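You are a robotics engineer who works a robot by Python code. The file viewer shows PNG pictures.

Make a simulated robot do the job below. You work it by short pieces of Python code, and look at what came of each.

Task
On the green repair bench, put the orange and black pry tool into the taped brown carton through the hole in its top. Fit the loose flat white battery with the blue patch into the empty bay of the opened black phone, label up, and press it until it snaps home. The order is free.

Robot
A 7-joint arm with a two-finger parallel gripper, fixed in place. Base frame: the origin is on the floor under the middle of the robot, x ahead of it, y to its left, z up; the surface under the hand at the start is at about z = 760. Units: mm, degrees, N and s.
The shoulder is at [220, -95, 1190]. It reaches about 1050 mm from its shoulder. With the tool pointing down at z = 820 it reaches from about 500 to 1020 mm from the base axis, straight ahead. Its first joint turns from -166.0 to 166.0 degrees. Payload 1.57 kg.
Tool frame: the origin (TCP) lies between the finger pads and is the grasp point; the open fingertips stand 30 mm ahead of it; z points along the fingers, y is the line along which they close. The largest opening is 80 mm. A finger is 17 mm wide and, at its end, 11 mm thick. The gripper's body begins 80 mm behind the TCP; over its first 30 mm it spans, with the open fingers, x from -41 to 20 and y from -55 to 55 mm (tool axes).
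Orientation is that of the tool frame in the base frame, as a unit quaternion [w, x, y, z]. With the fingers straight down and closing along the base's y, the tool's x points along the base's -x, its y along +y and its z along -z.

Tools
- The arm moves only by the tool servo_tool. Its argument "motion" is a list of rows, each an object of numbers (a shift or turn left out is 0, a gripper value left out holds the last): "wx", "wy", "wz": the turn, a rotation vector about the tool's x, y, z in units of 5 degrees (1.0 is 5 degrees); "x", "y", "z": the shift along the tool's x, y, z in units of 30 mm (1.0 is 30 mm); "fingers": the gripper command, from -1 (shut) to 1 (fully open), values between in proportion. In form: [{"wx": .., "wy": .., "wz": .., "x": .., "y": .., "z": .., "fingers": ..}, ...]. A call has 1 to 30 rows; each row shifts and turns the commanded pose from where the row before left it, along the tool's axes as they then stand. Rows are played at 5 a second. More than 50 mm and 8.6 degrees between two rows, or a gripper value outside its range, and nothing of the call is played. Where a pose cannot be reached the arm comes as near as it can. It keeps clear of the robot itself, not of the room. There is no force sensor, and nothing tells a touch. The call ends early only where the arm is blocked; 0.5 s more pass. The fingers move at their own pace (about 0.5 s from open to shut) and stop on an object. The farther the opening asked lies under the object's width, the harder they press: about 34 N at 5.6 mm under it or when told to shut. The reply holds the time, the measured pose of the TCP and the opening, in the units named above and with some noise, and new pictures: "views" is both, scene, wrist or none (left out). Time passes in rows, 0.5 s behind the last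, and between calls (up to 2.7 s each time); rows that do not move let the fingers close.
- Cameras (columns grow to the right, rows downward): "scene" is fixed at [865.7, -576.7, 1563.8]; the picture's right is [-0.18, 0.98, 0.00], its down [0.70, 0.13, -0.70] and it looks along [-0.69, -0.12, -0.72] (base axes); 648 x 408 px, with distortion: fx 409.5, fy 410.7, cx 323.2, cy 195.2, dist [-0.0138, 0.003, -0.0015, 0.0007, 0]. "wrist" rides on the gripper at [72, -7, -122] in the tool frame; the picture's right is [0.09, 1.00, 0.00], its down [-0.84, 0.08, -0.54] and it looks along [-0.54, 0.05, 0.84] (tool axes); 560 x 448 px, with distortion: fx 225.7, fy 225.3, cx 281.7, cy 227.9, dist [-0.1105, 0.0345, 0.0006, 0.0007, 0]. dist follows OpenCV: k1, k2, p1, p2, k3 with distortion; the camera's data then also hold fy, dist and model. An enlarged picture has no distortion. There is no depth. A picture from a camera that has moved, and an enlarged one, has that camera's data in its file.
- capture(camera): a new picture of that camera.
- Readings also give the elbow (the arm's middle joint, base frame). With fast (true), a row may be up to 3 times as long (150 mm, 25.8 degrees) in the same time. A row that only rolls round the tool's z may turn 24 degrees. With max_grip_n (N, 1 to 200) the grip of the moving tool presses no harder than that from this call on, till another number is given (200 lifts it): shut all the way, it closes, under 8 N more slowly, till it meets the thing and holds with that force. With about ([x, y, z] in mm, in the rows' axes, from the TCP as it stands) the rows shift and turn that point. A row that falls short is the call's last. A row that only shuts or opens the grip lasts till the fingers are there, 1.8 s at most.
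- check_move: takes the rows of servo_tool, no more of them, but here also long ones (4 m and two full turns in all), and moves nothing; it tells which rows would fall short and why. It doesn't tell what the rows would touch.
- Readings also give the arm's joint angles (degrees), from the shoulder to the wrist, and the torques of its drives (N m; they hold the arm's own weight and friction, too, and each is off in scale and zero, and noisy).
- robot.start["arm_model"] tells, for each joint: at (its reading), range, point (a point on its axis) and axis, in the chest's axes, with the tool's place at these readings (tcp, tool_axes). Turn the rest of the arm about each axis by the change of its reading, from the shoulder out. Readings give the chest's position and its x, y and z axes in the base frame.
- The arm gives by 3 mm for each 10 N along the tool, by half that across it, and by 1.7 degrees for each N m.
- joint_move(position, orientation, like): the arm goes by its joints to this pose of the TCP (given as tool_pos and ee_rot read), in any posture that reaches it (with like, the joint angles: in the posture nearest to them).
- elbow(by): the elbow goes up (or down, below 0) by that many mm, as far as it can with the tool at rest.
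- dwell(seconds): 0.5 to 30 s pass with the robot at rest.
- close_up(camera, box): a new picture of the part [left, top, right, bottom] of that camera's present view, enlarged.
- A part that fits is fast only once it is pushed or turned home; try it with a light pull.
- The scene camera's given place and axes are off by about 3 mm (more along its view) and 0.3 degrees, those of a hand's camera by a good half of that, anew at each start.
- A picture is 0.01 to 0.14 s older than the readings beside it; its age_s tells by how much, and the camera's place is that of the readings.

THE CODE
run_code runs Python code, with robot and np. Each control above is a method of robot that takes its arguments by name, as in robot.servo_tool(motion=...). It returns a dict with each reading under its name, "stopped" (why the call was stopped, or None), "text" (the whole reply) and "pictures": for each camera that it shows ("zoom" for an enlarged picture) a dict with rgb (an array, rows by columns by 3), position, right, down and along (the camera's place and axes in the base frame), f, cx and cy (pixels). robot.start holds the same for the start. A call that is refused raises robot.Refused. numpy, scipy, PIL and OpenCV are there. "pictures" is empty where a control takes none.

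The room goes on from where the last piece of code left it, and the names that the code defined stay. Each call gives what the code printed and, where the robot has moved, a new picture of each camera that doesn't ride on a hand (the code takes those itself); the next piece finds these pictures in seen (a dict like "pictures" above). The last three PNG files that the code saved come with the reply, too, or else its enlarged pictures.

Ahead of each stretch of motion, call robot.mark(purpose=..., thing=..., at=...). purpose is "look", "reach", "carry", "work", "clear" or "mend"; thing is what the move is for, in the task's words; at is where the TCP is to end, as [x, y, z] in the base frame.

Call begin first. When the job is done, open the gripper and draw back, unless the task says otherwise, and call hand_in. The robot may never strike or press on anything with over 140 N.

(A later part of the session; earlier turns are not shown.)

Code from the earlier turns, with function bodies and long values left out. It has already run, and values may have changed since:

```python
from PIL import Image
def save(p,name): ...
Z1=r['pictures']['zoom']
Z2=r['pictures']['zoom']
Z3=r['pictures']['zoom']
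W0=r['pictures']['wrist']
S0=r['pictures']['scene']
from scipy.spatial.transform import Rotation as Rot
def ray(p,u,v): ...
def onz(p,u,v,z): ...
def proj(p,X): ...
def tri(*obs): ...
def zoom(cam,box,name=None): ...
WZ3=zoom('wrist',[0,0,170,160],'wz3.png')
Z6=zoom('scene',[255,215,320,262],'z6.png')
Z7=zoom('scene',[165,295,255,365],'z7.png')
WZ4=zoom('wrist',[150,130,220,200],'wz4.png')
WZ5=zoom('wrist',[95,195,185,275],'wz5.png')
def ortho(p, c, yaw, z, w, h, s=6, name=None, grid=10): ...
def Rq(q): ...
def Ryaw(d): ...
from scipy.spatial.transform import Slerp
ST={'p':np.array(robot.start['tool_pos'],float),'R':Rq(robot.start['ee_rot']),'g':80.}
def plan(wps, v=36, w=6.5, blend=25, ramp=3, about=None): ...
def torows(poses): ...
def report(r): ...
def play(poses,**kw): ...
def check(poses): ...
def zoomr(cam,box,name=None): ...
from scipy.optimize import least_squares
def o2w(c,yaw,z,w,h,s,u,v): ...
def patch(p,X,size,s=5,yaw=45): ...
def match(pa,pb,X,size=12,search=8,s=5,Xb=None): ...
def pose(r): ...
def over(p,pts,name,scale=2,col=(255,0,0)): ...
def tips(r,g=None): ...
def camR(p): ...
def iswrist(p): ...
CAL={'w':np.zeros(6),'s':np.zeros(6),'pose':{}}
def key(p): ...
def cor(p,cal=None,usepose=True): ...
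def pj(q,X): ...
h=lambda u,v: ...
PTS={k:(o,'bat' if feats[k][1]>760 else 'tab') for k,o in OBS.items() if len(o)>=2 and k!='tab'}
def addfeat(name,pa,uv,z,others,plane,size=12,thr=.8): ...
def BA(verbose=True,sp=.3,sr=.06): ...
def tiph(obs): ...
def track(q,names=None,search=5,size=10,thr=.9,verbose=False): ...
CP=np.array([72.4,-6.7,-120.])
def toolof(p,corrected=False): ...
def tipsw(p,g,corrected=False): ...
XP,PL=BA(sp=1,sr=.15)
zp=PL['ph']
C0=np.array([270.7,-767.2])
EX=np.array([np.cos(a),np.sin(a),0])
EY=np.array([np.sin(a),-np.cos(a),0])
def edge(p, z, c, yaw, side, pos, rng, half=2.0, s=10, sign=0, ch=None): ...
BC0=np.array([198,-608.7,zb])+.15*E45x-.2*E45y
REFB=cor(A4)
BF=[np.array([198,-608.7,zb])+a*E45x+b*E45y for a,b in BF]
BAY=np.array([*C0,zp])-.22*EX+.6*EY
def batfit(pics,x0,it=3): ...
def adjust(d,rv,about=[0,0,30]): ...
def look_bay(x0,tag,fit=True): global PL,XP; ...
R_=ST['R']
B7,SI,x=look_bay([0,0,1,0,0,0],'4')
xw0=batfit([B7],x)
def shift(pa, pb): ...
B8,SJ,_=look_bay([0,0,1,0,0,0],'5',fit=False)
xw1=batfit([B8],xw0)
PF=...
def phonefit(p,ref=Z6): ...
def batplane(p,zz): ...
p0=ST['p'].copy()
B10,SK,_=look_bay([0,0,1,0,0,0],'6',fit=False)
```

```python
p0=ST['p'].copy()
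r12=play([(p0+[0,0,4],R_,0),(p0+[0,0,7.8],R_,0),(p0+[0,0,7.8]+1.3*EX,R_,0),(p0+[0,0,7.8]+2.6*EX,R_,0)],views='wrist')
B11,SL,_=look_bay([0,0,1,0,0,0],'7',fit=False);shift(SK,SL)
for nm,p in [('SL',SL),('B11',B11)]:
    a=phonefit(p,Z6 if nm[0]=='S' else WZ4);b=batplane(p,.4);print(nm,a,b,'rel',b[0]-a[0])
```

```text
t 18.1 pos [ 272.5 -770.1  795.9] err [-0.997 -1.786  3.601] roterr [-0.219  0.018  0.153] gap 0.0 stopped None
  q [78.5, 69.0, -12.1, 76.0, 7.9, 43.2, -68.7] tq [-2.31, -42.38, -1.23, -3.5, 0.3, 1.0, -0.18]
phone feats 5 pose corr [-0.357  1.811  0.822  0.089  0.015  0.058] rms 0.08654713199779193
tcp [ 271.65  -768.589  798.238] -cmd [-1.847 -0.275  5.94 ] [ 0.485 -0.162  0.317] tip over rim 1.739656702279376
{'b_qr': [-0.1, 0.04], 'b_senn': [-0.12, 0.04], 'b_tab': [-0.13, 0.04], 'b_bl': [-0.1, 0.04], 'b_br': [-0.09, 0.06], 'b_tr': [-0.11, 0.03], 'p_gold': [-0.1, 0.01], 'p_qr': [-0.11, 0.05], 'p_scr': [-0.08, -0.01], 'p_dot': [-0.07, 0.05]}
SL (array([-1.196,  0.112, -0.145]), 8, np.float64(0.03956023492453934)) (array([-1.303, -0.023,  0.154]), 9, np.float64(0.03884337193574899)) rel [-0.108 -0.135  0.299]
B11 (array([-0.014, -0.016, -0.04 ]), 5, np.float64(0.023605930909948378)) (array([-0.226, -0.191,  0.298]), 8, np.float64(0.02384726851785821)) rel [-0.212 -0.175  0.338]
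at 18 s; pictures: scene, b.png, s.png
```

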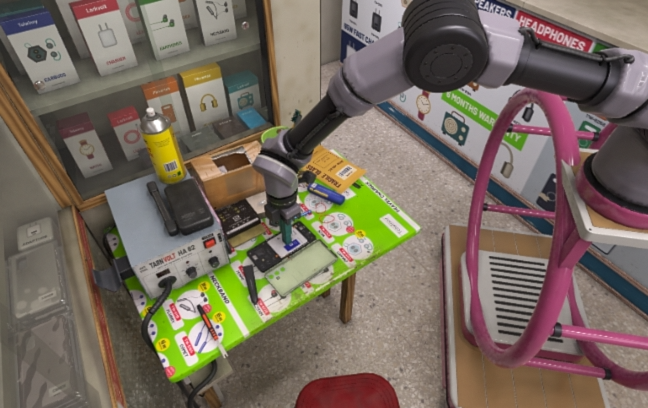

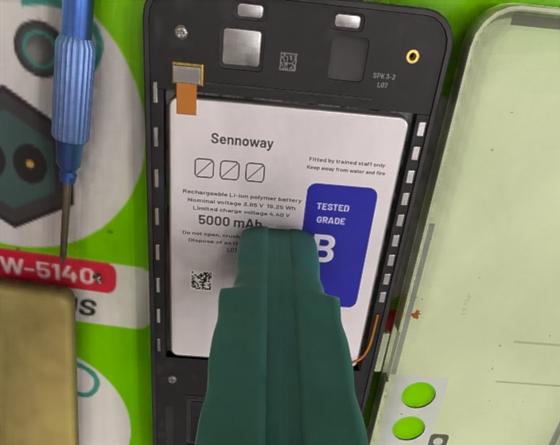

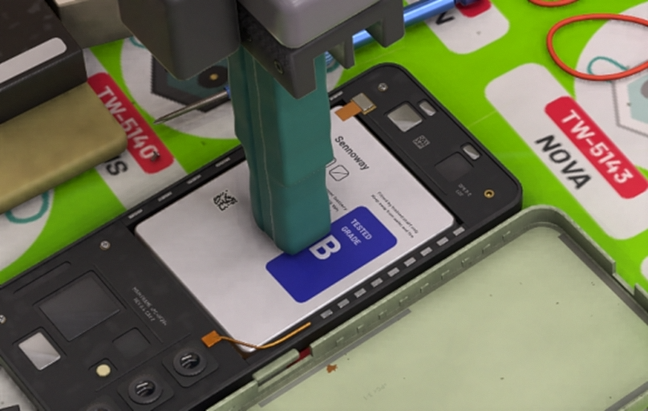

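```python
robot.mark(purpose='clear',thing='flat white battery with the blue patch',at=[274,-768,812])
p0=ST['p'].copy()
r13=play([(p0+[0,0,z],R_,0) for z in (1.2,2.4,4,9,16,20)],views='wrist')
B12,SM,_=look_bay([0,0,1,0,0,0],'8',fit=False);shift(SL,SM)
for nm,p in [('SM',SM),('B12',B12)]:
    a=phonefit(p,Z6 if nm[0]=='S' else WZ4);b=batplane(p,.4);print(nm,a,b,'rel',b[0]-a[0])
```

```text
t 19.7 pos [ 272.1 -768.7  813.5] err [-1.397 -0.386  1.201] roterr [-0.005 -0.062  0.152] gap 0.0 stopped None
  q [78.3, 67.0, -12.2, 77.3, 7.3, 44.2, -68.9] tq [-0.99, -50.27, -2.63, -6.26, 0.01, 0.27, -0.23]
phone feats 4 pose corr [-0.736  1.039  0.062  0.038  0.034  0.006] rms 0.058124066447761004
tcp [ 272.525 -767.71   815.434] -cmd [-0.972  0.604  3.135] [ 0.642 -0.228  0.337] tip over rim 18.935373734314567
{'b_qr': [1.4, -0.48], 'b_senn': [1.38, -0.48], 'b_tab': [1.4, -0.45], 'b_bl': [1.48, -0.43], 'b_br': [1.4, -0.48], 'b_tr': [1.42, -0.46], 'p_gold': [1.39, -0.43], 'p_qr': [1.39, -0.47], 'p_scr': [1.43, -0.44], 'p_dot': [1.39, -0.46]}
SM (array([ 0.197, -0.344, -0.147]), 8, np.float64(0.044014612995060445)) (array([ 0.085, -0.495,  0.137]), 9, np.float64(0.03789124208127872)) rel [-0.113 -0.151  0.284]
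B12 (array([-0.007,  0.011, -0.018]), 6, np.float64(0.03610313879572728)) (array([-0.23 , -0.168,  0.27 ]), 10, np.float64(0.021701933672479124)) rel [-0.223 -0.178  0.288]
at 20 s; pictures: scene, b.png, s.png
```

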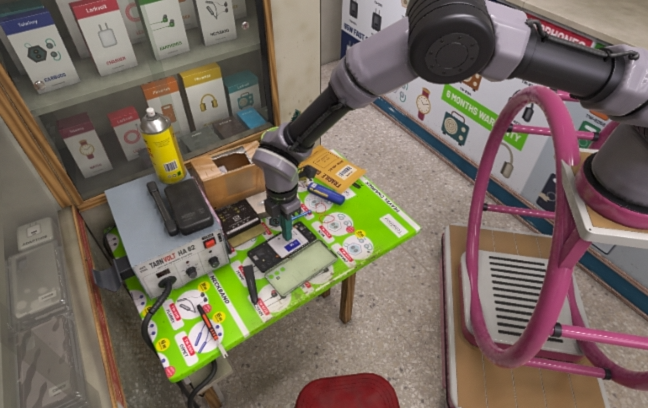

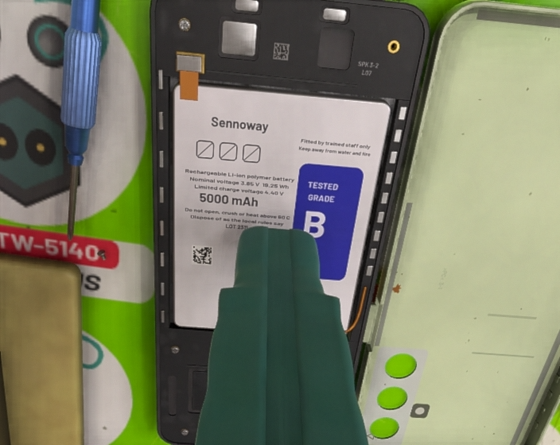

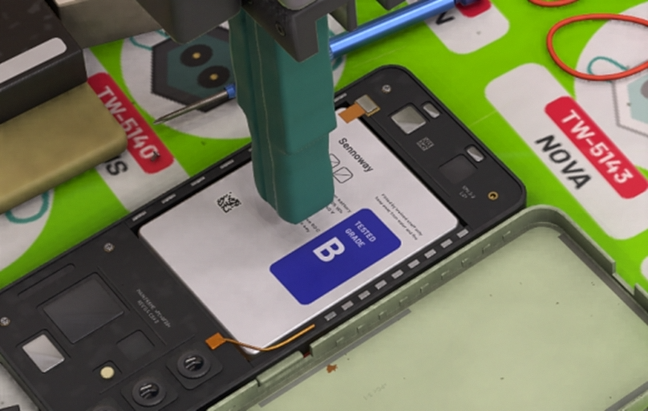

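```python
z3,wz3=cor(Z3),cor(WZ3)
print('corners',tri((z3,476,172),(wz3,243,197)),tri((z3,124,287),(wz3,75,403)),tri((z3,487,321),(wz3,368,213)))
print('hole',tri((z3,379,197),(wz3,186,259)),tri((z3,222,250),(wz3,108,352)),tri((z3,340,146),(wz3,68,159)))
print('solder',tri((z3,229,209),(wz3,60,225)),tri((z3,198,220),(wz3,33,268)))
ortho(z3,(133,-943),128,886,220,140,4.5,'o1.png');ortho(wz3,(133,-943),128,886,220,140,4.5,'o2.png');
z7=cor(Z7);ortho(z7,(520,-873),45,766,180,100,5.5,'o3.png');
```

```text
corners (array([ 110.945, -839.696,  885.508]), [0.38, 0.38]) (array([ 219.511, -977.924,  886.279]), [0.3, 0.3]) (array([ 111.398, -842.547,  782.677]), [0.19, 0.19])
hole (array([ 139.832, -879.394,  887.253]), [0.41, 0.41]) (array([ 189.028, -941.396,  888.048]), [0.54, 0.54]) (array([ 103.951, -912.044,  887.416]), [2.27, 2.27])
solder (array([ 131.958, -963.033,  859.99 ]), [0.2, 0.2]) (array([ 153.268, -970.76 ,  873.349]), [3.08, 3.08])
at 20 s; pictures: o1.png, o2.png, o3.png
```

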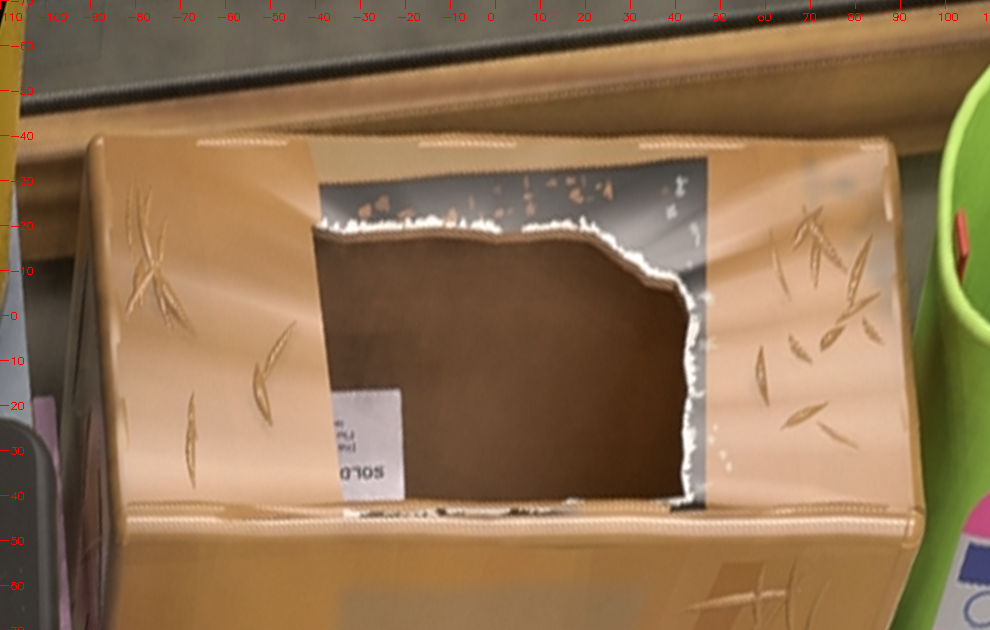

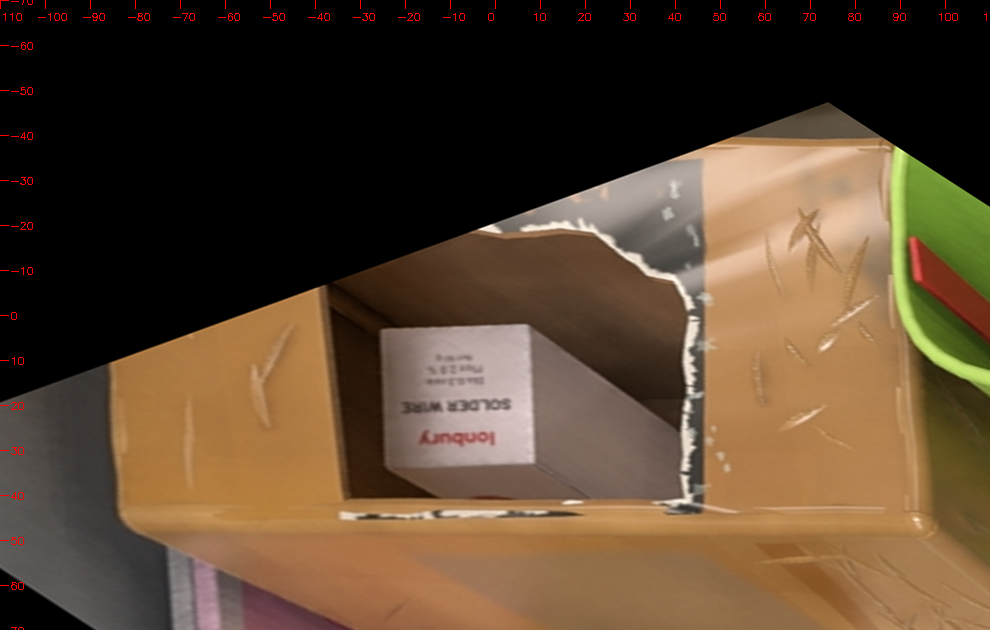

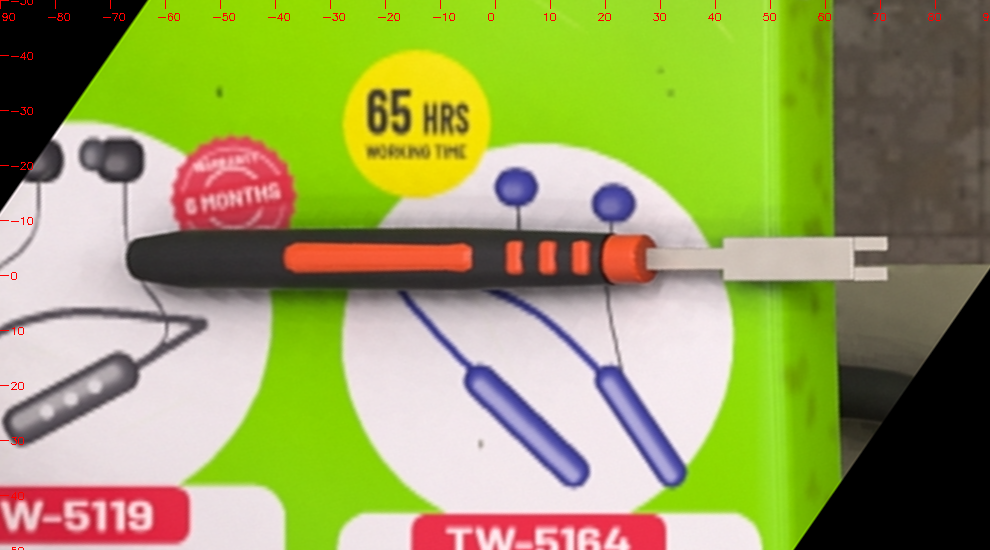

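```python
W5=robot.capture(camera='wrist')['pictures']['wrist'];Image.fromarray(W5['rgb']).resize((1120,896),Image.LANCZOS).save('w5.png')
Image.fromarray(W0['rgb']).resize((1120,896),Image.LANCZOS).save('w0.png')
SN=zoom('scene',[60,60,340,240],'sn.png')
```

```text
at 20 s; pictures: w5.png, w0.png, sn.png
```

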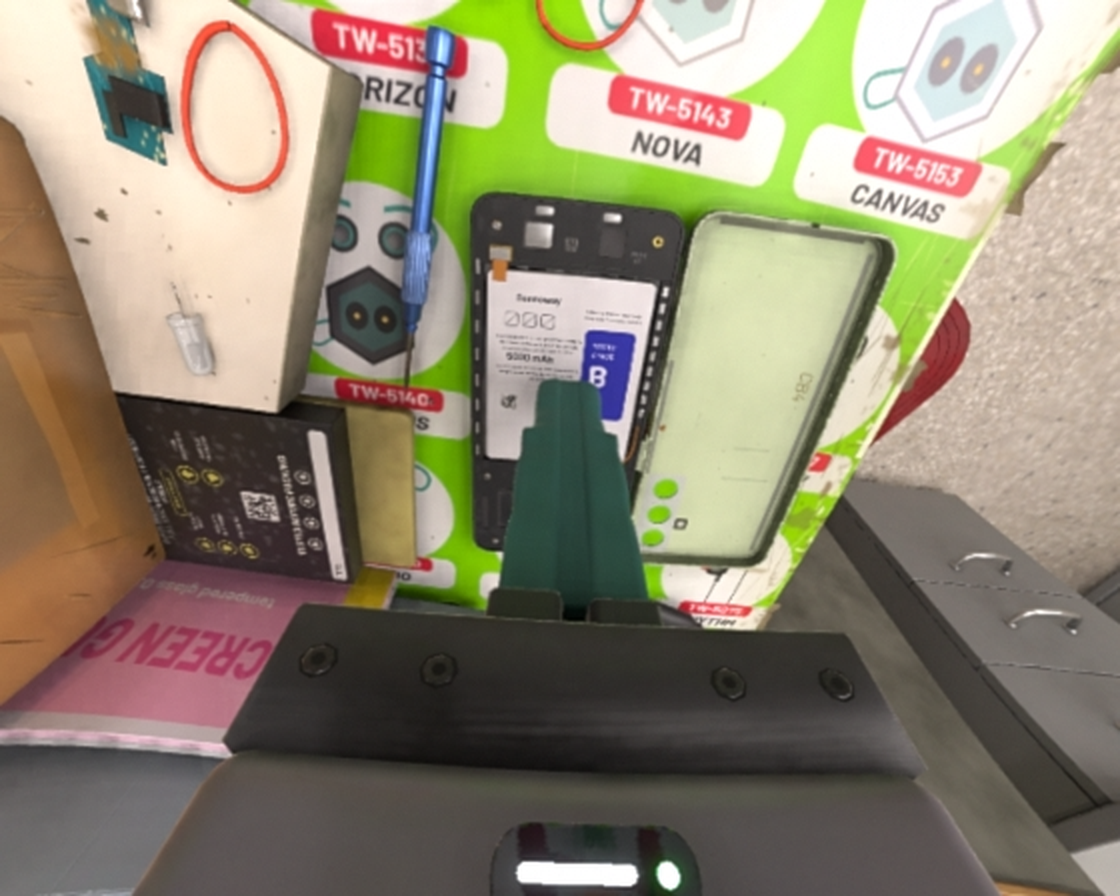

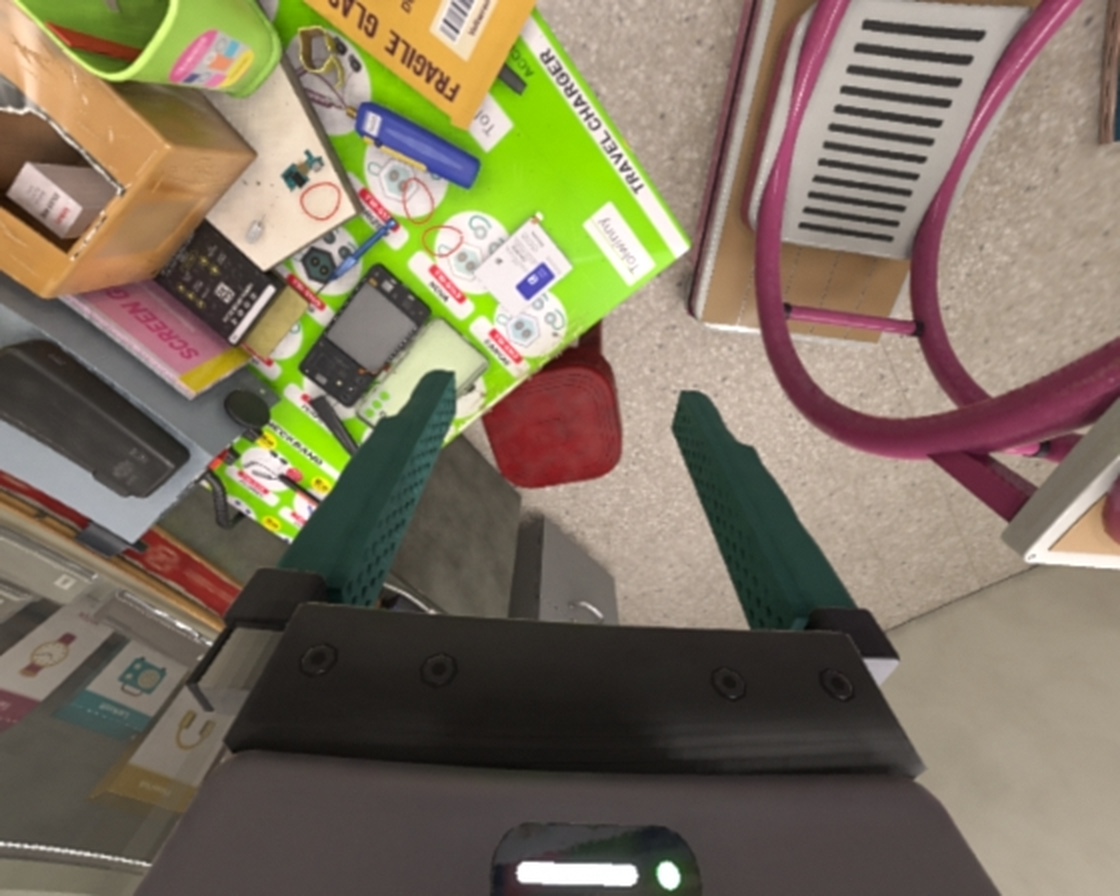

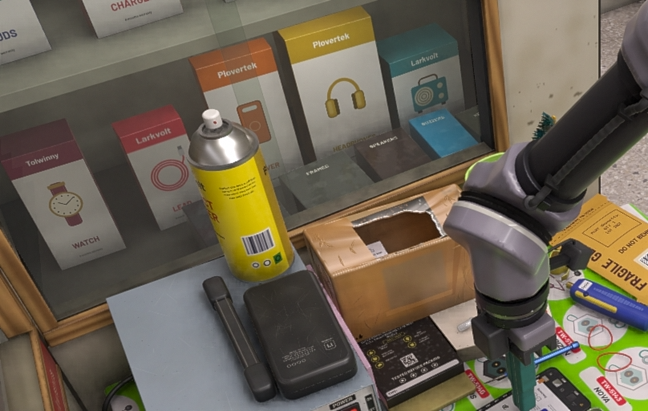

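```python
ZT=PL['tab']
def Rxz(x,z):
    x=np.array(x,float);z=np.array(z,float);return Rot.from_matrix(np.stack([x,np.cross(z,x),z],1))
def hd(a): return np.array([np.cos(np.radians(a)),np.sin(np.radians(a)),0])
UP=np.array([0,0,1.]);AL=np.radians(42)
def Rgr(head,side=1): 
    hh=hd(head);return Rxz(side*(-np.cos(AL)*hh+np.sin(AL)*UP),-np.sin(AL)*hh-np.cos(AL)*UP)
G=np.array([527.1,-861.7,ZT+.8]);RG=Rgr(45);TG=G-RG.apply([-8.5,0,31.3]);print(TG)
pre=TG+[0,0,35]-RG.apply([0,0,15])
mid=(ST['p']+pre)/2+12*hd(45)+[0,0,25]
psA=plan([(mid,Slerp([0,1],Rot.concatenate([ST['R'],RG]))(.5),20),(pre,RG,34)],v=30,w=7,blend=60)
check(psA)
# joint estimate from the arm model
AM=robot.start['arm_model'];CH=np.array(robot.start['chest position']);CA=np.array(robot.start['chest axes']).T
def fk(q):
    R=np.eye(3);t=np.zeros(3);pts=[]
    for i in range(7):
        a=np.array(AM['axis'][i]);p=np.array(AM['point'][i]);pts.append(CH+CA@(R@p+t))
        Ri=Rot.from_rotvec(a/np.linalg.norm(a)*np.radians(q[i]-AM['at'][i])).as_matrix()
        t=t+R@(p-Ri@p);R=R@Ri
    return CH+CA@(R@np.array(AM['tcp'])+t),Rot.from_matrix(CA@R@np.array(AM['tool_axes']).T),np.array(pts)
def ikpath(poses,q):
    q=np.array(q,float);out=[]
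    for p,R,g in poses:
        q0=q.copy()
        def f(q):
            a,b,_=fk(q);return np.concatenate([a-p,3*np.degrees((b*R.inv()).as_rotvec()),.02*(q-q0)])
        q=least_squares(f,q).x;out.append(q)
    return np.array(out)
print(fk(r13['joint angles'])[0])
Q=ikpath(psA,r13['joint angles']);print(Q[::2].round(0),Q[-1],fk(Q[-1])[2])
sn=cor(SN);print('can base',onz(sn,262,270,880),onz(sn,228,262,880),onz(sn,295,258,880))
for z in (1040,1060,1080):print('can top',onz(sn,212,115,z))
for z in (940,970,1000):print('cup tools',onz(cor(S0),297,110,z))
print('station',onz(sn,107,298,880),onz(cor(S0),134,267,880),onz(cor(S0),221,223,880),onz(cor(S0),150,298,ZT+5),onz(cor(S0),228,260,ZT+5))
```

```text
[ 537.443 -851.357  790.01 ]
16 every row is in reach
[ 272.649 -766.521  817.442]
[[ 77.  68. -13.  76.   6.  45. -69.]
 [ 71.  69. -16.  73.   1.  47. -70.]
 [ 65.  70. -19.  70.  -6.  50. -72.]
 [ 59.  72. -21.  66. -12.  53. -76.]
 [ 54.  75. -24.  61. -18.  55. -80.]
 [ 51.  78. -26.  55. -24.  57. -85.]
 [ 48.  82. -27.  48. -29.  59. -92.]
 [ 47.  86. -28.  42. -33.  60. -97.]] [ 46.832  86.768 -28.713  40.952 -33.253  60.258 -98.616] [[ 220.31   -94.276 1040.86 ]
 [ 220.252  -94.228 1190.861]
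 [ 309.381 -189.191 1198.217]
 [ 504.279 -425.55  1179.805]
 [ 570.226 -530.986 1142.627]
 [ 651.048 -737.807 1003.337]
 [ 617.881 -770.932  951.35 ]]
can base [  219.478 -1059.01    880.   ] [  214.286 -1099.903   880.   ] [  195.638 -1032.276   880.   ]
can top [  173.898 -1087.091  1040.   ]
can top [  200.397 -1067.512  1060.   ]
can top [  226.896 -1047.933  1080.   ]
cup tools [ -29.451 -804.017  940.   ]
cup tools [  13.732 -793.113  970.   ]
cup tools [  56.914 -782.209 1000.   ]
station [  286.918 -1197.184   880.   ] [  471.443 -1025.561   880.   ] [ 331.782 -895.02   880.   ] [  473.869 -1027.343   765.262] [ 347.573 -893.208  765.262]
at 20 s; pictures: scene
```

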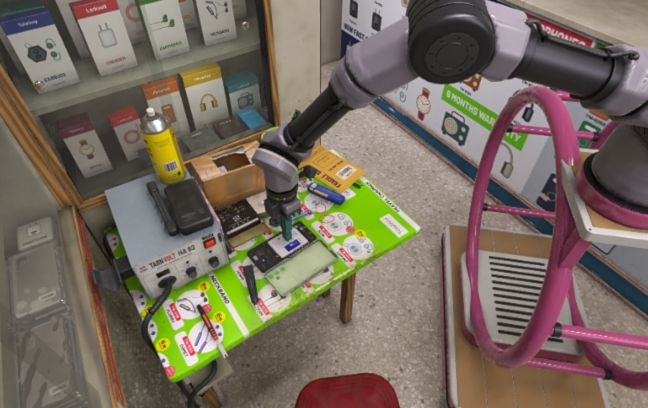

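```python
robot.mark(purpose='reach',thing='orange and black pry tool',at=[537.4,-851.4,790])
r14=play(psA,views='wrist');W6=r14['pictures']['wrist'];save(W6,'w6.png')
C1=zoom('wrist',[190,70,390,290],'c1.png')
SO=zoom('scene',[170,290,260,370],'so.png')
```

```text
t 23.7 pos [ 544.8 -844.6  837.7] err [ 0.26  -0.34   1.543] roterr [-0.042  0.111 -0.025] gap 37.0 stopped None
  q [46.4, 85.8, -28.6, 42.8, -33.5, 59.5, -97.9] tq [-0.71, -54.94, -3.95, -6.42, -0.54, -0.26, -0.06]
at 24 s; pictures: scene, w6.png, c1.png, so.png
```

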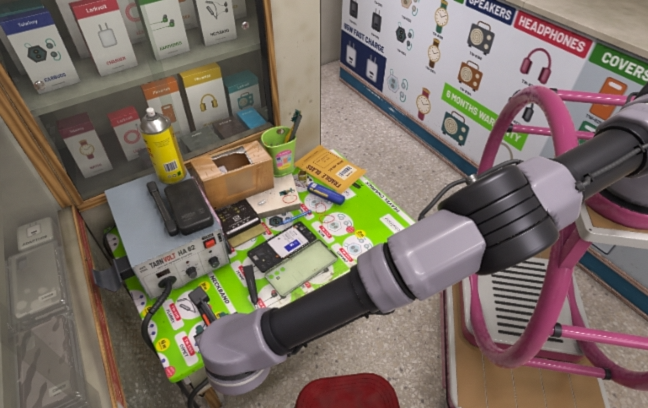

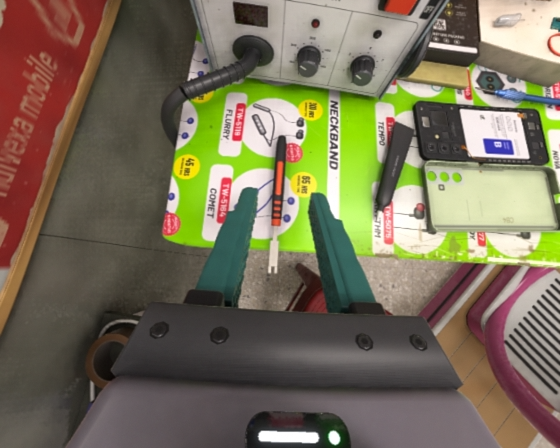

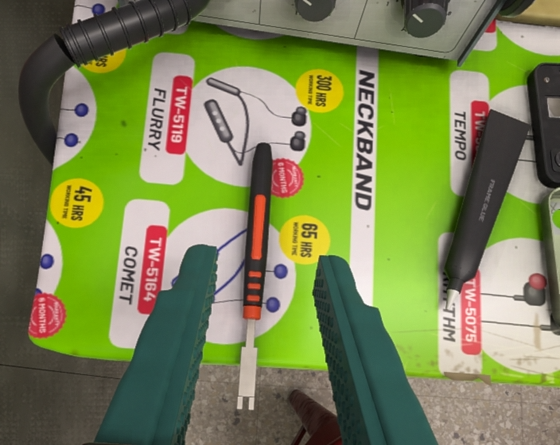

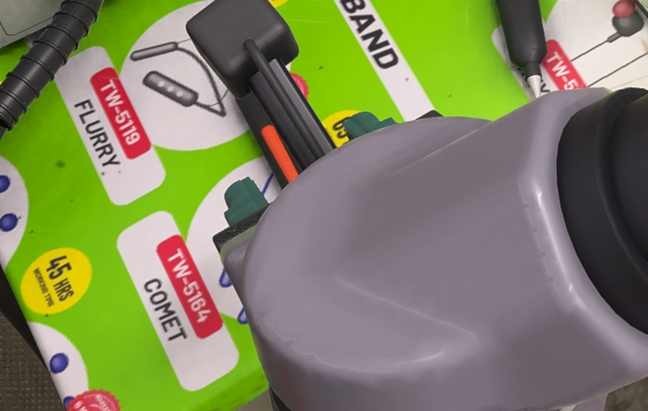

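```python
for nm,uv in [('f65',(305,240)),('f45',(77,203)),('f300',(320,90)),('fflur',(160,115)),('fcom',(128,275)),('fseal2',(47,315)),('fneck',(366,140)),('fear',(279,272)),('ftempo',(461,135)),('fbud',(220,120))]:
    print(nm,addfeat(nm,C1,uv,ZT,[Z7,Z2,WZ5] if nm!='ftempo' else [Z1,Z2,WZ5],'tab',14,.85),end='; ')
for nm,uv in [('rib',(255,286)),('str',(260,200)),('str2',(257,256)),('fork',(246,400)),('sh',(249,349))]:
    print(nm,addfeat(nm,C1,uv,ZT+8,[Z7],None,7,.75),end='; ')
XP,PL=BA(sp=1,sr=.15);ZT=PL['tab']
for k in ['rib','str','str2','fork','sh']:
    if k in XP:print(k,XP[k],XP[k][2]-ZT)
P,R=toolof(C1,True);print('tcp',P,P-ST['p'],np.degrees((R*ST['R'].inv()).as_rotvec()))
ortho(cor(C1),(517.9,-870.9),45,ZT+5.5,180,80,6,'o1.png');ortho(cor(Z7),(517.9,-870.9),45,ZT+5.5,180,80,6,'o2.png');
```

```text
f65 4; f45 4; f300 3; fflur 4; fcom 3; fseal2 2; fneck 3; fear 3; ftempo 3; fbud 4; rib 2; str 2; str2 2; fork 2; sh 2; cost 36.040800506180986 581 max 2.3594703374942156 
w [-0.726 -0.25   1.507 -0.021 -0.108  0.151] 
s [-3.025  0.089  3.323 -0.068  0.31  -0.098] 
planes {'bat': np.float64(763.6030111887612), 'ph': np.float64(765.5689691882965), 'tab': np.float64(759.394538669381)} [0.422 0.428 0.436] 
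pose {(np.float64(112.0), np.float64(-574.4), np.float64(1230.4)): array([ 1.162, -0.599, -0.595, -0.019, -0.058, -0.049]), (np.float64(140.3), np.float64(-562.0), np.float64(965.5)): array([-0.288, -0.247,  0.253, -0.005,  0.06 , -0.062]), (np.float64(140.8), np.float64(-561.9), np.float64(912.4)): array([-0.152, -0.963, -0.968, -0.071,  0.067,  0.11 ]), (np.float64(142.0), np.float64(-561.2), np.float64(919.0)): array([ 0.21 , -0.838, -0.918, -0.041, -0.052,  0.049]), (np.float64(208.8), np.float64(-727.2), np.float64(918.0)): array([ 0.682,  0.564,  0.06 ,  0.038, -0.028,  0.084]), (np.float64(210.4), np.float64(-729.2), np.float64(924.6)): array([ 1.14 ,  0.35 ,  0.566,  0.001, -0.079,  0.081]), (np.float64(210.4), np.float64(-726.3), np.float64(916.7)): array([-0.333, -0.514,  1.396, -0.052, -0.022, -0.092]), (np.float64(211.0), np.float64(-721.6), np.float64(925.7)): array([-0.11 ,  0.298, -0.11 ,  0.034,  0.011, -0.03 ]), (np.float64(211.6), np.float64(-727.7), np.float64(920.2)): array([-0.142,  0.301,  0.198, -0.011, -0.012,  0.022]), (np.float64(212.1), np.float64(-729.4), np.float64(917.5)): array([-0.007,  0.624,  0.021,  0.027, -0.003,  0.045]), (np.float64(212.2), np.float64(-729.5), np.float64(917.5)): array([-0.087,  0.792,  0.039,  0.033, -0.001,  0.036]), (np.float64(212.4), np.float64(-729.3), np.float64(917.6)): array([-0.059,  0.778, -0.043,  0.047,  0.006,  0.023]), (np.float64(213.5), np.float64(-728.0), np.float64(935.6)): array([-0.413, -0.044, -0.57 ,  0.015,  0.042, -0.01 ]), (np.float64(569.4), np.float64(-829.0), np.float64(974.0)): array([-1.6  , -0.227,  0.896, -0.073,  0.074, -0.039])}
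rib [ 527.474 -863.201  770.087] 10.692142280977919
str [ 496.521 -894.963  770.712] 11.317287000149122
str2 [ 516.879 -873.904  770.614] 11.219952430992521
fork [ 566.482 -824.643  764.933] 5.538882439663553
sh [ 549.425 -842.178  765.126] 5.731094187391022
tcp [ 543.696 -843.254  837.386] [-0.844  1.006  1.229] [-0.032  0.254 -0.106]
at 24 s; pictures: o1.png, o2.png
```

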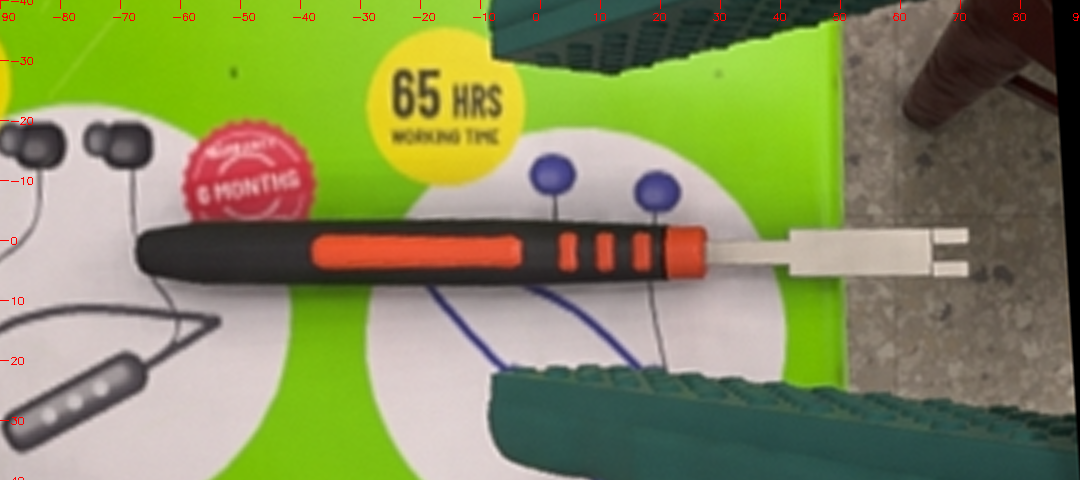

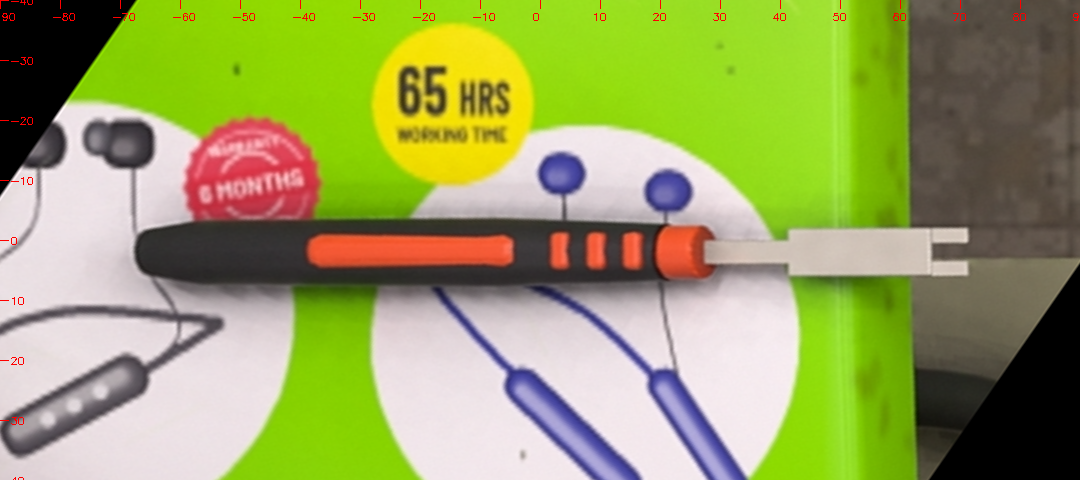

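```python
G=np.array([527.7,-863.7,ZT+.8]);TG=G-RG.apply([-8.5,0,31.3]);off=np.array([-.8,1.,1.2])
ps=plan([(TG-off,RG,None)],v=14,ramp=3);ps=[(a,b,26.) for a,b,c in ps]
r15=play(ps,views='wrist')
C2=zoom('wrist',[200,70,380,290],'c2.png')
def locate(b,names,size=10):
    n=track(b,names,size=size,thr=.88)
    ob=[(XP[k],o[1:]) for k in PTS for o in PTS[k][0] if o[0] is b]
    def res(e):
        CAL['pose'][key(b)]=e;q=cor(b);return np.concatenate([(pj(q,X)[0]-uv)/.4 for X,uv in ob]+[e[:3]/1.,e[3:]/.15])
    so=least_squares(res,np.zeros(6));CAL['pose'][key(b)]=so.x
    P,R=toolof(b,True);print('feats',n,'corr',so.x,'rms',(so.fun[:-6]*.4).std(),'tcp',P,'-cmd',P-ST['p']);return P,R
P,R=locate(C2,['f65','f45','f300','fflur','fcom','fneck','fbud','ftempo','str'])
c=P+R.apply([-8.5,0,31.3]);print('corner',c,'over bench',c[2]-ZT,'along',(c-G)@hd(45),'across',(c-G)@hd(-45))
```

```text
t 25.6 pos [ 539.3 -855.2  788.1] err [ 0.457 -0.843  0.157] roterr [0.095 0.168 0.036] gap 26.1 stopped None
  q [49.5, 93.8, -28.6, 31.2, -34.1, 63.4, -99.3] tq [-1.01, -56.11, -3.3, -6.72, -0.39, -0.16, -0.07]
feats 9 corr [-0.926  0.19   0.548 -0.05   0.007  0.013] rms 0.08543125461605515 tcp [ 538.761 -853.379  789.721] -cmd [-0.082  0.978  1.778]
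corner [ 528.246 -863.642  760.806] over bench 1.411758950524927 along 0.4271105663254963 across 0.3452756859312351
at 26 s; pictures: scene, c2.png
```

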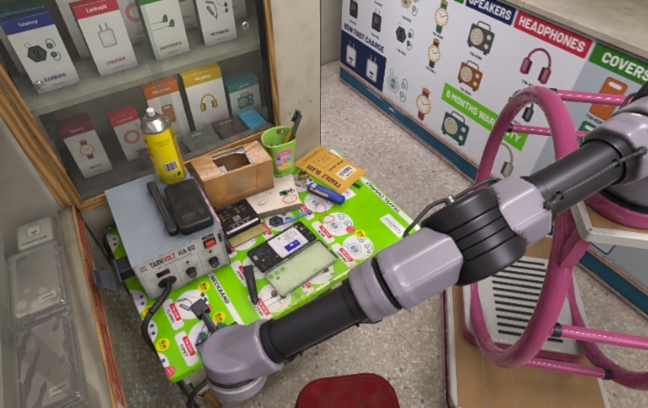

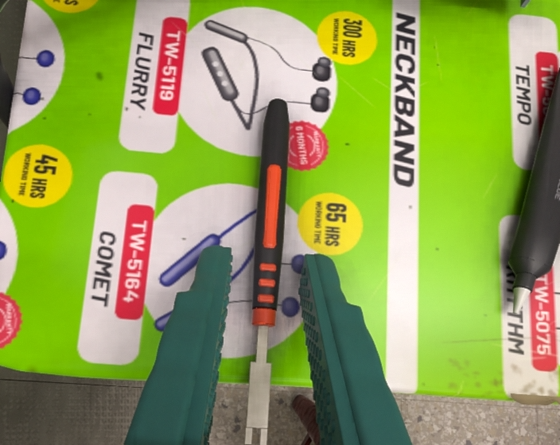

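```python
pn=ST['p']+[0,0,-1.0]
r16=play([(pn,RG,0.),(pn,RG,0.)],views='wrist')
C3=zoom('wrist',[200,70,380,290],'c3.png')
```

```text
t 26.6 pos [ 538.8 -853.   789.2] err [-0.043  1.357  2.257] roterr [ 0.153  0.308 -0.018] gap 9.8 stopped None
  q [49.5, 93.6, -28.6, 31.6, -34.0, 63.2, -99.2] tq [-0.67, -54.76, -3.34, -7.26, -0.43, -0.04, -0.17]
at 27 s; pictures: scene, c3.png
```

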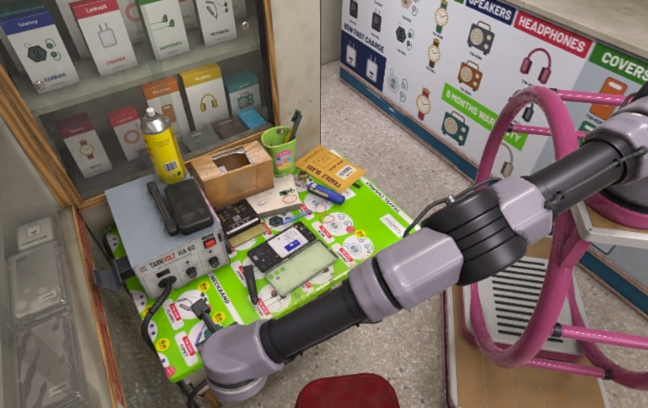

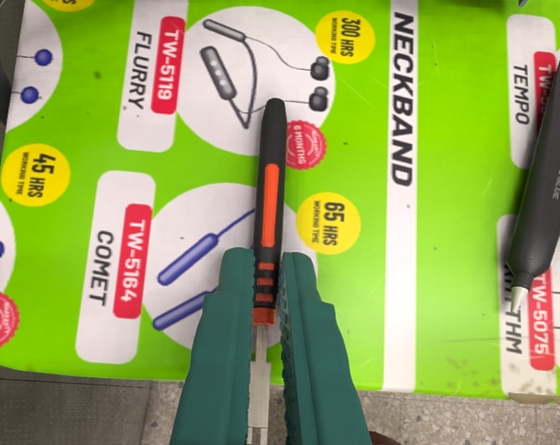

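```python
SP=zoom('scene',[185,130,285,210],'sp.png')
CC=np.array([133,-943,0.]);U=hd(128);V=hd(38)
def cw(u,v,z): return CC+u*U+v*V+z*UP
def wc(X): X=np.array(X)-CC;return np.array([X@U,X@V,X[2]])
z3,wz3=cor(Z3),cor(WZ3)
for a,b in [((476,172),(243,197)),((124,287),(75,403)),((487,321),(368,213)),((379,197),(186,259)),((222,250),(108,352)),((229,209),(60,225))]:
    X,e=tri((z3,*a),(wz3,*b));print(wc(X),e)
gt=np.array([-5.4,0,27.8]);dt=np.array([np.cos(AL),0,np.sin(AL)])
robot.mark(purpose='carry',thing='orange and black pry tool',at=cw(17,12.5,875).round(0).tolist())
RC=Rxz(hd(158),-UP);SLP=Slerp([0,1],Rot.concatenate([RG,RC]))
g0=ST['p']+RG.apply(gt)
def atg(g,R): return np.array(g)-R.apply(gt)
r17=play(plan([(atg(g0+[0,0,45],RG),RG,0.)],v=18,ramp=3),views='wrist')
C4=zoom('wrist',[200,70,380,290],'c4.png')
```

```text
[ 93.988  45.098 884.964] [0.33, 0.33]
[-82.491  45.587 885.767] [0.33, 0.33]
[ 91.482  43.717 781.772] [0.2, 0.2]
[ 44.716  43.418 886.714] [0.44, 0.44]
[-34.752  44.036 887.53 ] [0.55, 0.55]
[-16.593 -14.501 859.347] [0.25, 0.25]
t 28.0 pos [ 538.9 -854.4  834.3] err [ 0.057 -0.043  2.357] roterr [ 0.153  0.308 -0.018] gap 9.8 stopped None
  q [47.9, 87.2, -28.3, 39.4, -33.9, 61.0, -99.5] tq [-0.73, -54.53, -4.34, -7.63, -0.52, -0.02, -0.27]
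at 28 s; pictures: scene, sp.png, c4.png
```

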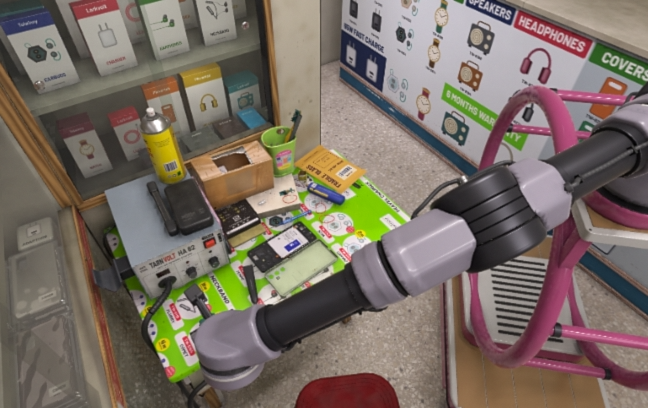

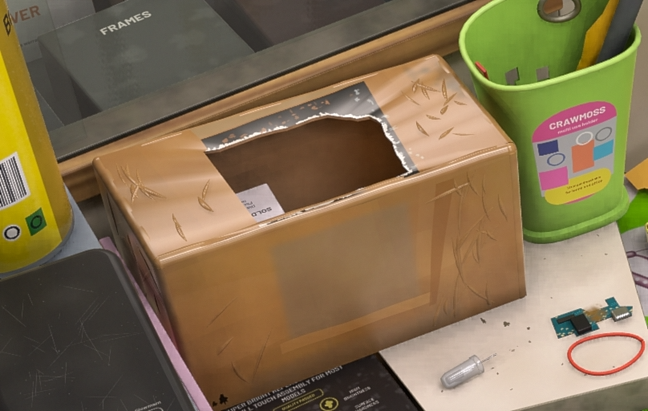

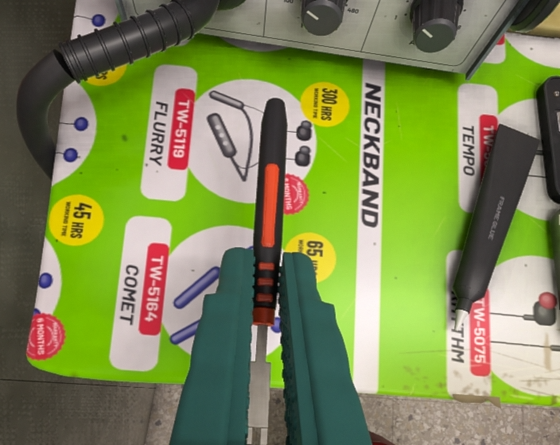

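```python
gE=cw(-43,47,966)
wps=[(atg([500,-858,905],SLP(.15)),SLP(.15),0.),(atg([410,-875,992],SLP(.5)),SLP(.5),0.),(atg([280,-915,1005],SLP(.92)),SLP(.92),0.),(atg(gE,RC),RC,0.)]
ps=plan(wps,v=32,w=6,blend=70,ramp=4)
for p,R,g in ps[::2]+ps[-1:]:
    b=p+R.apply(gt+79*dt);t=p+R.apply(gt-60*dt);cam=p+R.apply(CP);print('butt',b.round(0),'n',round(b@hd(45)),'blade',t.round(0),'cam',cam.round(0))
print('case',[onz(cor(S0),u,v,908).round(0) for u,v in [(214,220),(184,234),(194,180)]])
check(ps);Q=ikpath(ps,r17['joint angles']);print(Q[-1],fk(Q[-1])[2])
```

```text
butt [ 470. -919.  814.] n -318 blade [ 569. -822.  815.] cam [ 559. -841.  977.]
butt [ 456. -913.  847.] n -324 blade [ 561. -823.  853.] cam [ 543. -841. 1015.]
butt [ 428. -905.  894.] n -337 blade [ 542. -827.  910.] cam [ 509. -845. 1069.]
butt [ 389. -899.  927.] n -360 blade [ 512. -840.  957.] cam [ 460. -855. 1111.]
butt [ 349. -895.  952.] n -386 blade [ 475. -857.  997.] cam [ 404. -866. 1144.]
butt [ 307. -894.  960.] n -415 blade [ 431. -878. 1020.] cam [ 344. -877. 1158.]
butt [ 265. -895.  958.] n -446 blade [ 383. -901. 1031.] cam [ 282. -887. 1158.]
butt [ 224. -900.  951.] n -478 blade [ 332. -924. 1036.] cam [ 221. -897. 1153.]
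butt [ 178. -913.  932.] n -520 blade [ 278. -947. 1023.] cam [ 164. -912. 1133.]
butt [ 148. -924.  916.] n -549 blade [ 245. -962. 1009.] cam [ 129. -923. 1117.]
butt [ 142. -926.  913.] n -554 blade [ 238. -965. 1006.] cam [ 122. -925. 1114.]
case [array([ 349., -901.,  908.]), array([ 396., -948.,  908.]), array([ 242., -990.,  908.])]
20 would fall short: row 17, 18, 19 (row 17: the arm is stretched; short by 30.0 mm and 2.0 degrees; no clear posture reaches the last pose from here; it does with the tool turned by [-28.0, 11.0, 0.0] degrees about the base axes)
[  90.9     82.891  -11.218   11.351  -18.538   97.678 -100.876] [[ 220.31   -94.276 1040.86 ]
 [ 220.302  -94.201 1190.861]
 [ 218.307 -223.628 1207.006]
 [ 205.548 -530.26  1205.106]
 [ 206.643 -656.282 1236.177]
 [ 192.493 -917.373 1217.734]
 [ 192.271 -922.942 1147.956]]
at 28 s; pictures: scene
```

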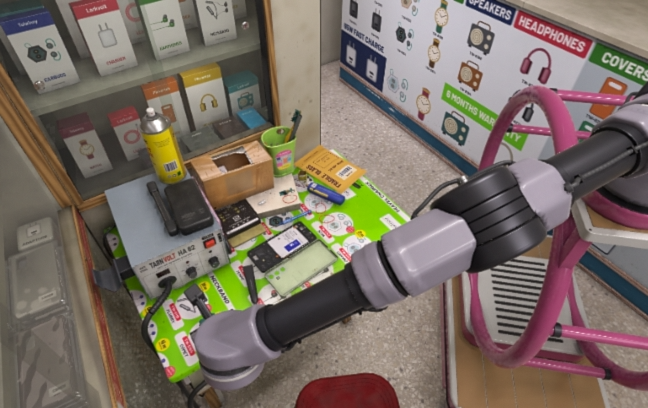

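```python
def Rins(head,rho,th=42):
    R=Rot.from_rotvec(np.radians(th-42)*np.cross(UP,hd(head)))*Rxz(hd(head),-UP);d=R.apply(dt)
    return Rot.from_rotvec(d*np.radians(rho))*R
print(Rins(161,14).apply([0,0,-1]),Rins(161,14).apply(dt))
SH_=np.array([220.3,-94.2,1190.9])
def wd(p,R): return np.linalg.norm(p+R.apply([0,0,-225])-SH_)
RE=Rins(161,17);dE=RE.apply(dt)
gE=cw(8,15,912)-79*dE
SLP=Slerp([0,1],Rot.concatenate([RG,RE]))
wps=[(atg([500,-856,905],SLP(.15)),SLP(.15),0.),(atg([410,-868,992],SLP(.5)),SLP(.5),0.),(atg([280,-908,1003],SLP(.92)),SLP(.92),0.),(atg(gE,RE),RE,0.)]
ps=plan(wps,v=32,w=6,blend=70,ramp=4)
for p,R,g in ps[::2]+ps[-1:]:
    b=p+R.apply(gt+79*dt);t=p+R.apply(gt-60*dt);cam=p+R.apply(CP);print('butt',b.round(0),'n',round(b@hd(45)),'blade',t.round(0),'cam',cam.round(0),'wrist d',round(wd(p,R)))
check(ps);Q=ikpath(ps,r17['joint angles']);print(Q[-1],fk(Q[-1])[2])
RF=Rins(161,14.5);print(wd(atg(cw(15,8.5,848),RF),RF))
```

```text
[0.072 0.165 0.984] [-0.703  0.242 -0.669]
butt [ 470. -919.  815.] n -318 blade [ 569. -822.  816.] cam [ 559. -840.  977.] wrist d 800
butt [ 455. -912.  850.] n -323 blade [ 561. -822.  855.] cam [ 541. -838. 1016.] wrist d 787
butt [ 426. -902.  898.] n -336 blade [ 542. -825.  912.] cam [ 507. -835. 1071.] wrist d 772
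butt [ 387. -894.  931.] n -359 blade [ 511. -837.  957.] cam [ 457. -837. 1111.] wrist d 763
butt [ 347. -888.  955.] n -383 blade [ 475. -852.  996.] cam [ 404. -839. 1142.] wrist d 758
butt [ 305. -887.  962.] n -411 blade [ 432. -871. 1018.] cam [ 348. -843. 1155.] wrist d 757
butt [ 264. -889.  958.] n -442 blade [ 384. -893. 1028.] cam [ 291. -848. 1154.] wrist d 761
butt [ 224. -895.  951.] n -475 blade [ 333. -916. 1034.] cam [ 235. -854. 1148.] wrist d 768
butt [ 177. -912.  931.] n -519 blade [ 279. -941. 1021.] cam [ 180. -869. 1128.] wrist d 784
butt [ 146. -925.  915.] n -551 blade [ 245. -958. 1008.] cam [ 145. -881. 1112.] wrist d 797
butt [ 140. -927.  912.] n -557 blade [ 238. -961. 1005.] cam [ 138. -884. 1109.] wrist d 800
20 every row is in reach
[ 84.347  71.077 -19.682  39.26   -4.153  70.303 -84.495] [[ 220.31   -94.276 1040.86 ]
 [ 220.293  -94.202 1190.861]
 [ 232.487 -216.993 1233.165]
 [ 248.402 -517.049 1295.637]
 [ 245.537 -646.799 1293.421]
 [ 213.847 -893.752 1211.451]
 [ 207.418 -907.595 1143.135]]
795.2525127455109
at 28 s; pictures: scene
```

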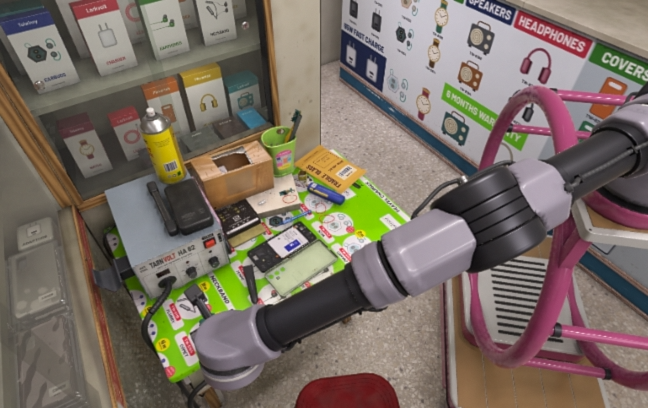

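```python
r18=play(ps,views='wrist');W7=r18['pictures']['wrist'];Image.fromarray(W7['rgb']).resize((1120,896),Image.LANCZOS).save('w7.png')
D1=zoom('wrist',[140,30,360,250],'d1.png')
SQ=zoom('scene',[175,100,295,210],'sq.png')
```

```text
t 32.5 pos [ 194.5 -938.5  993.3] err [ 1.22  -0.162  1.427] roterr [-0.081 -0.009 -0.135] gap 9.8 stopped None
  q [83.9, 69.7, -20.0, 41.5, -3.3, 69.1, -84.5] tq [-0.25, -55.8, -2.88, -7.95, -0.06, -0.15, -0.2]
at 32 s; pictures: scene, w7.png, d1.png, sq.png
```

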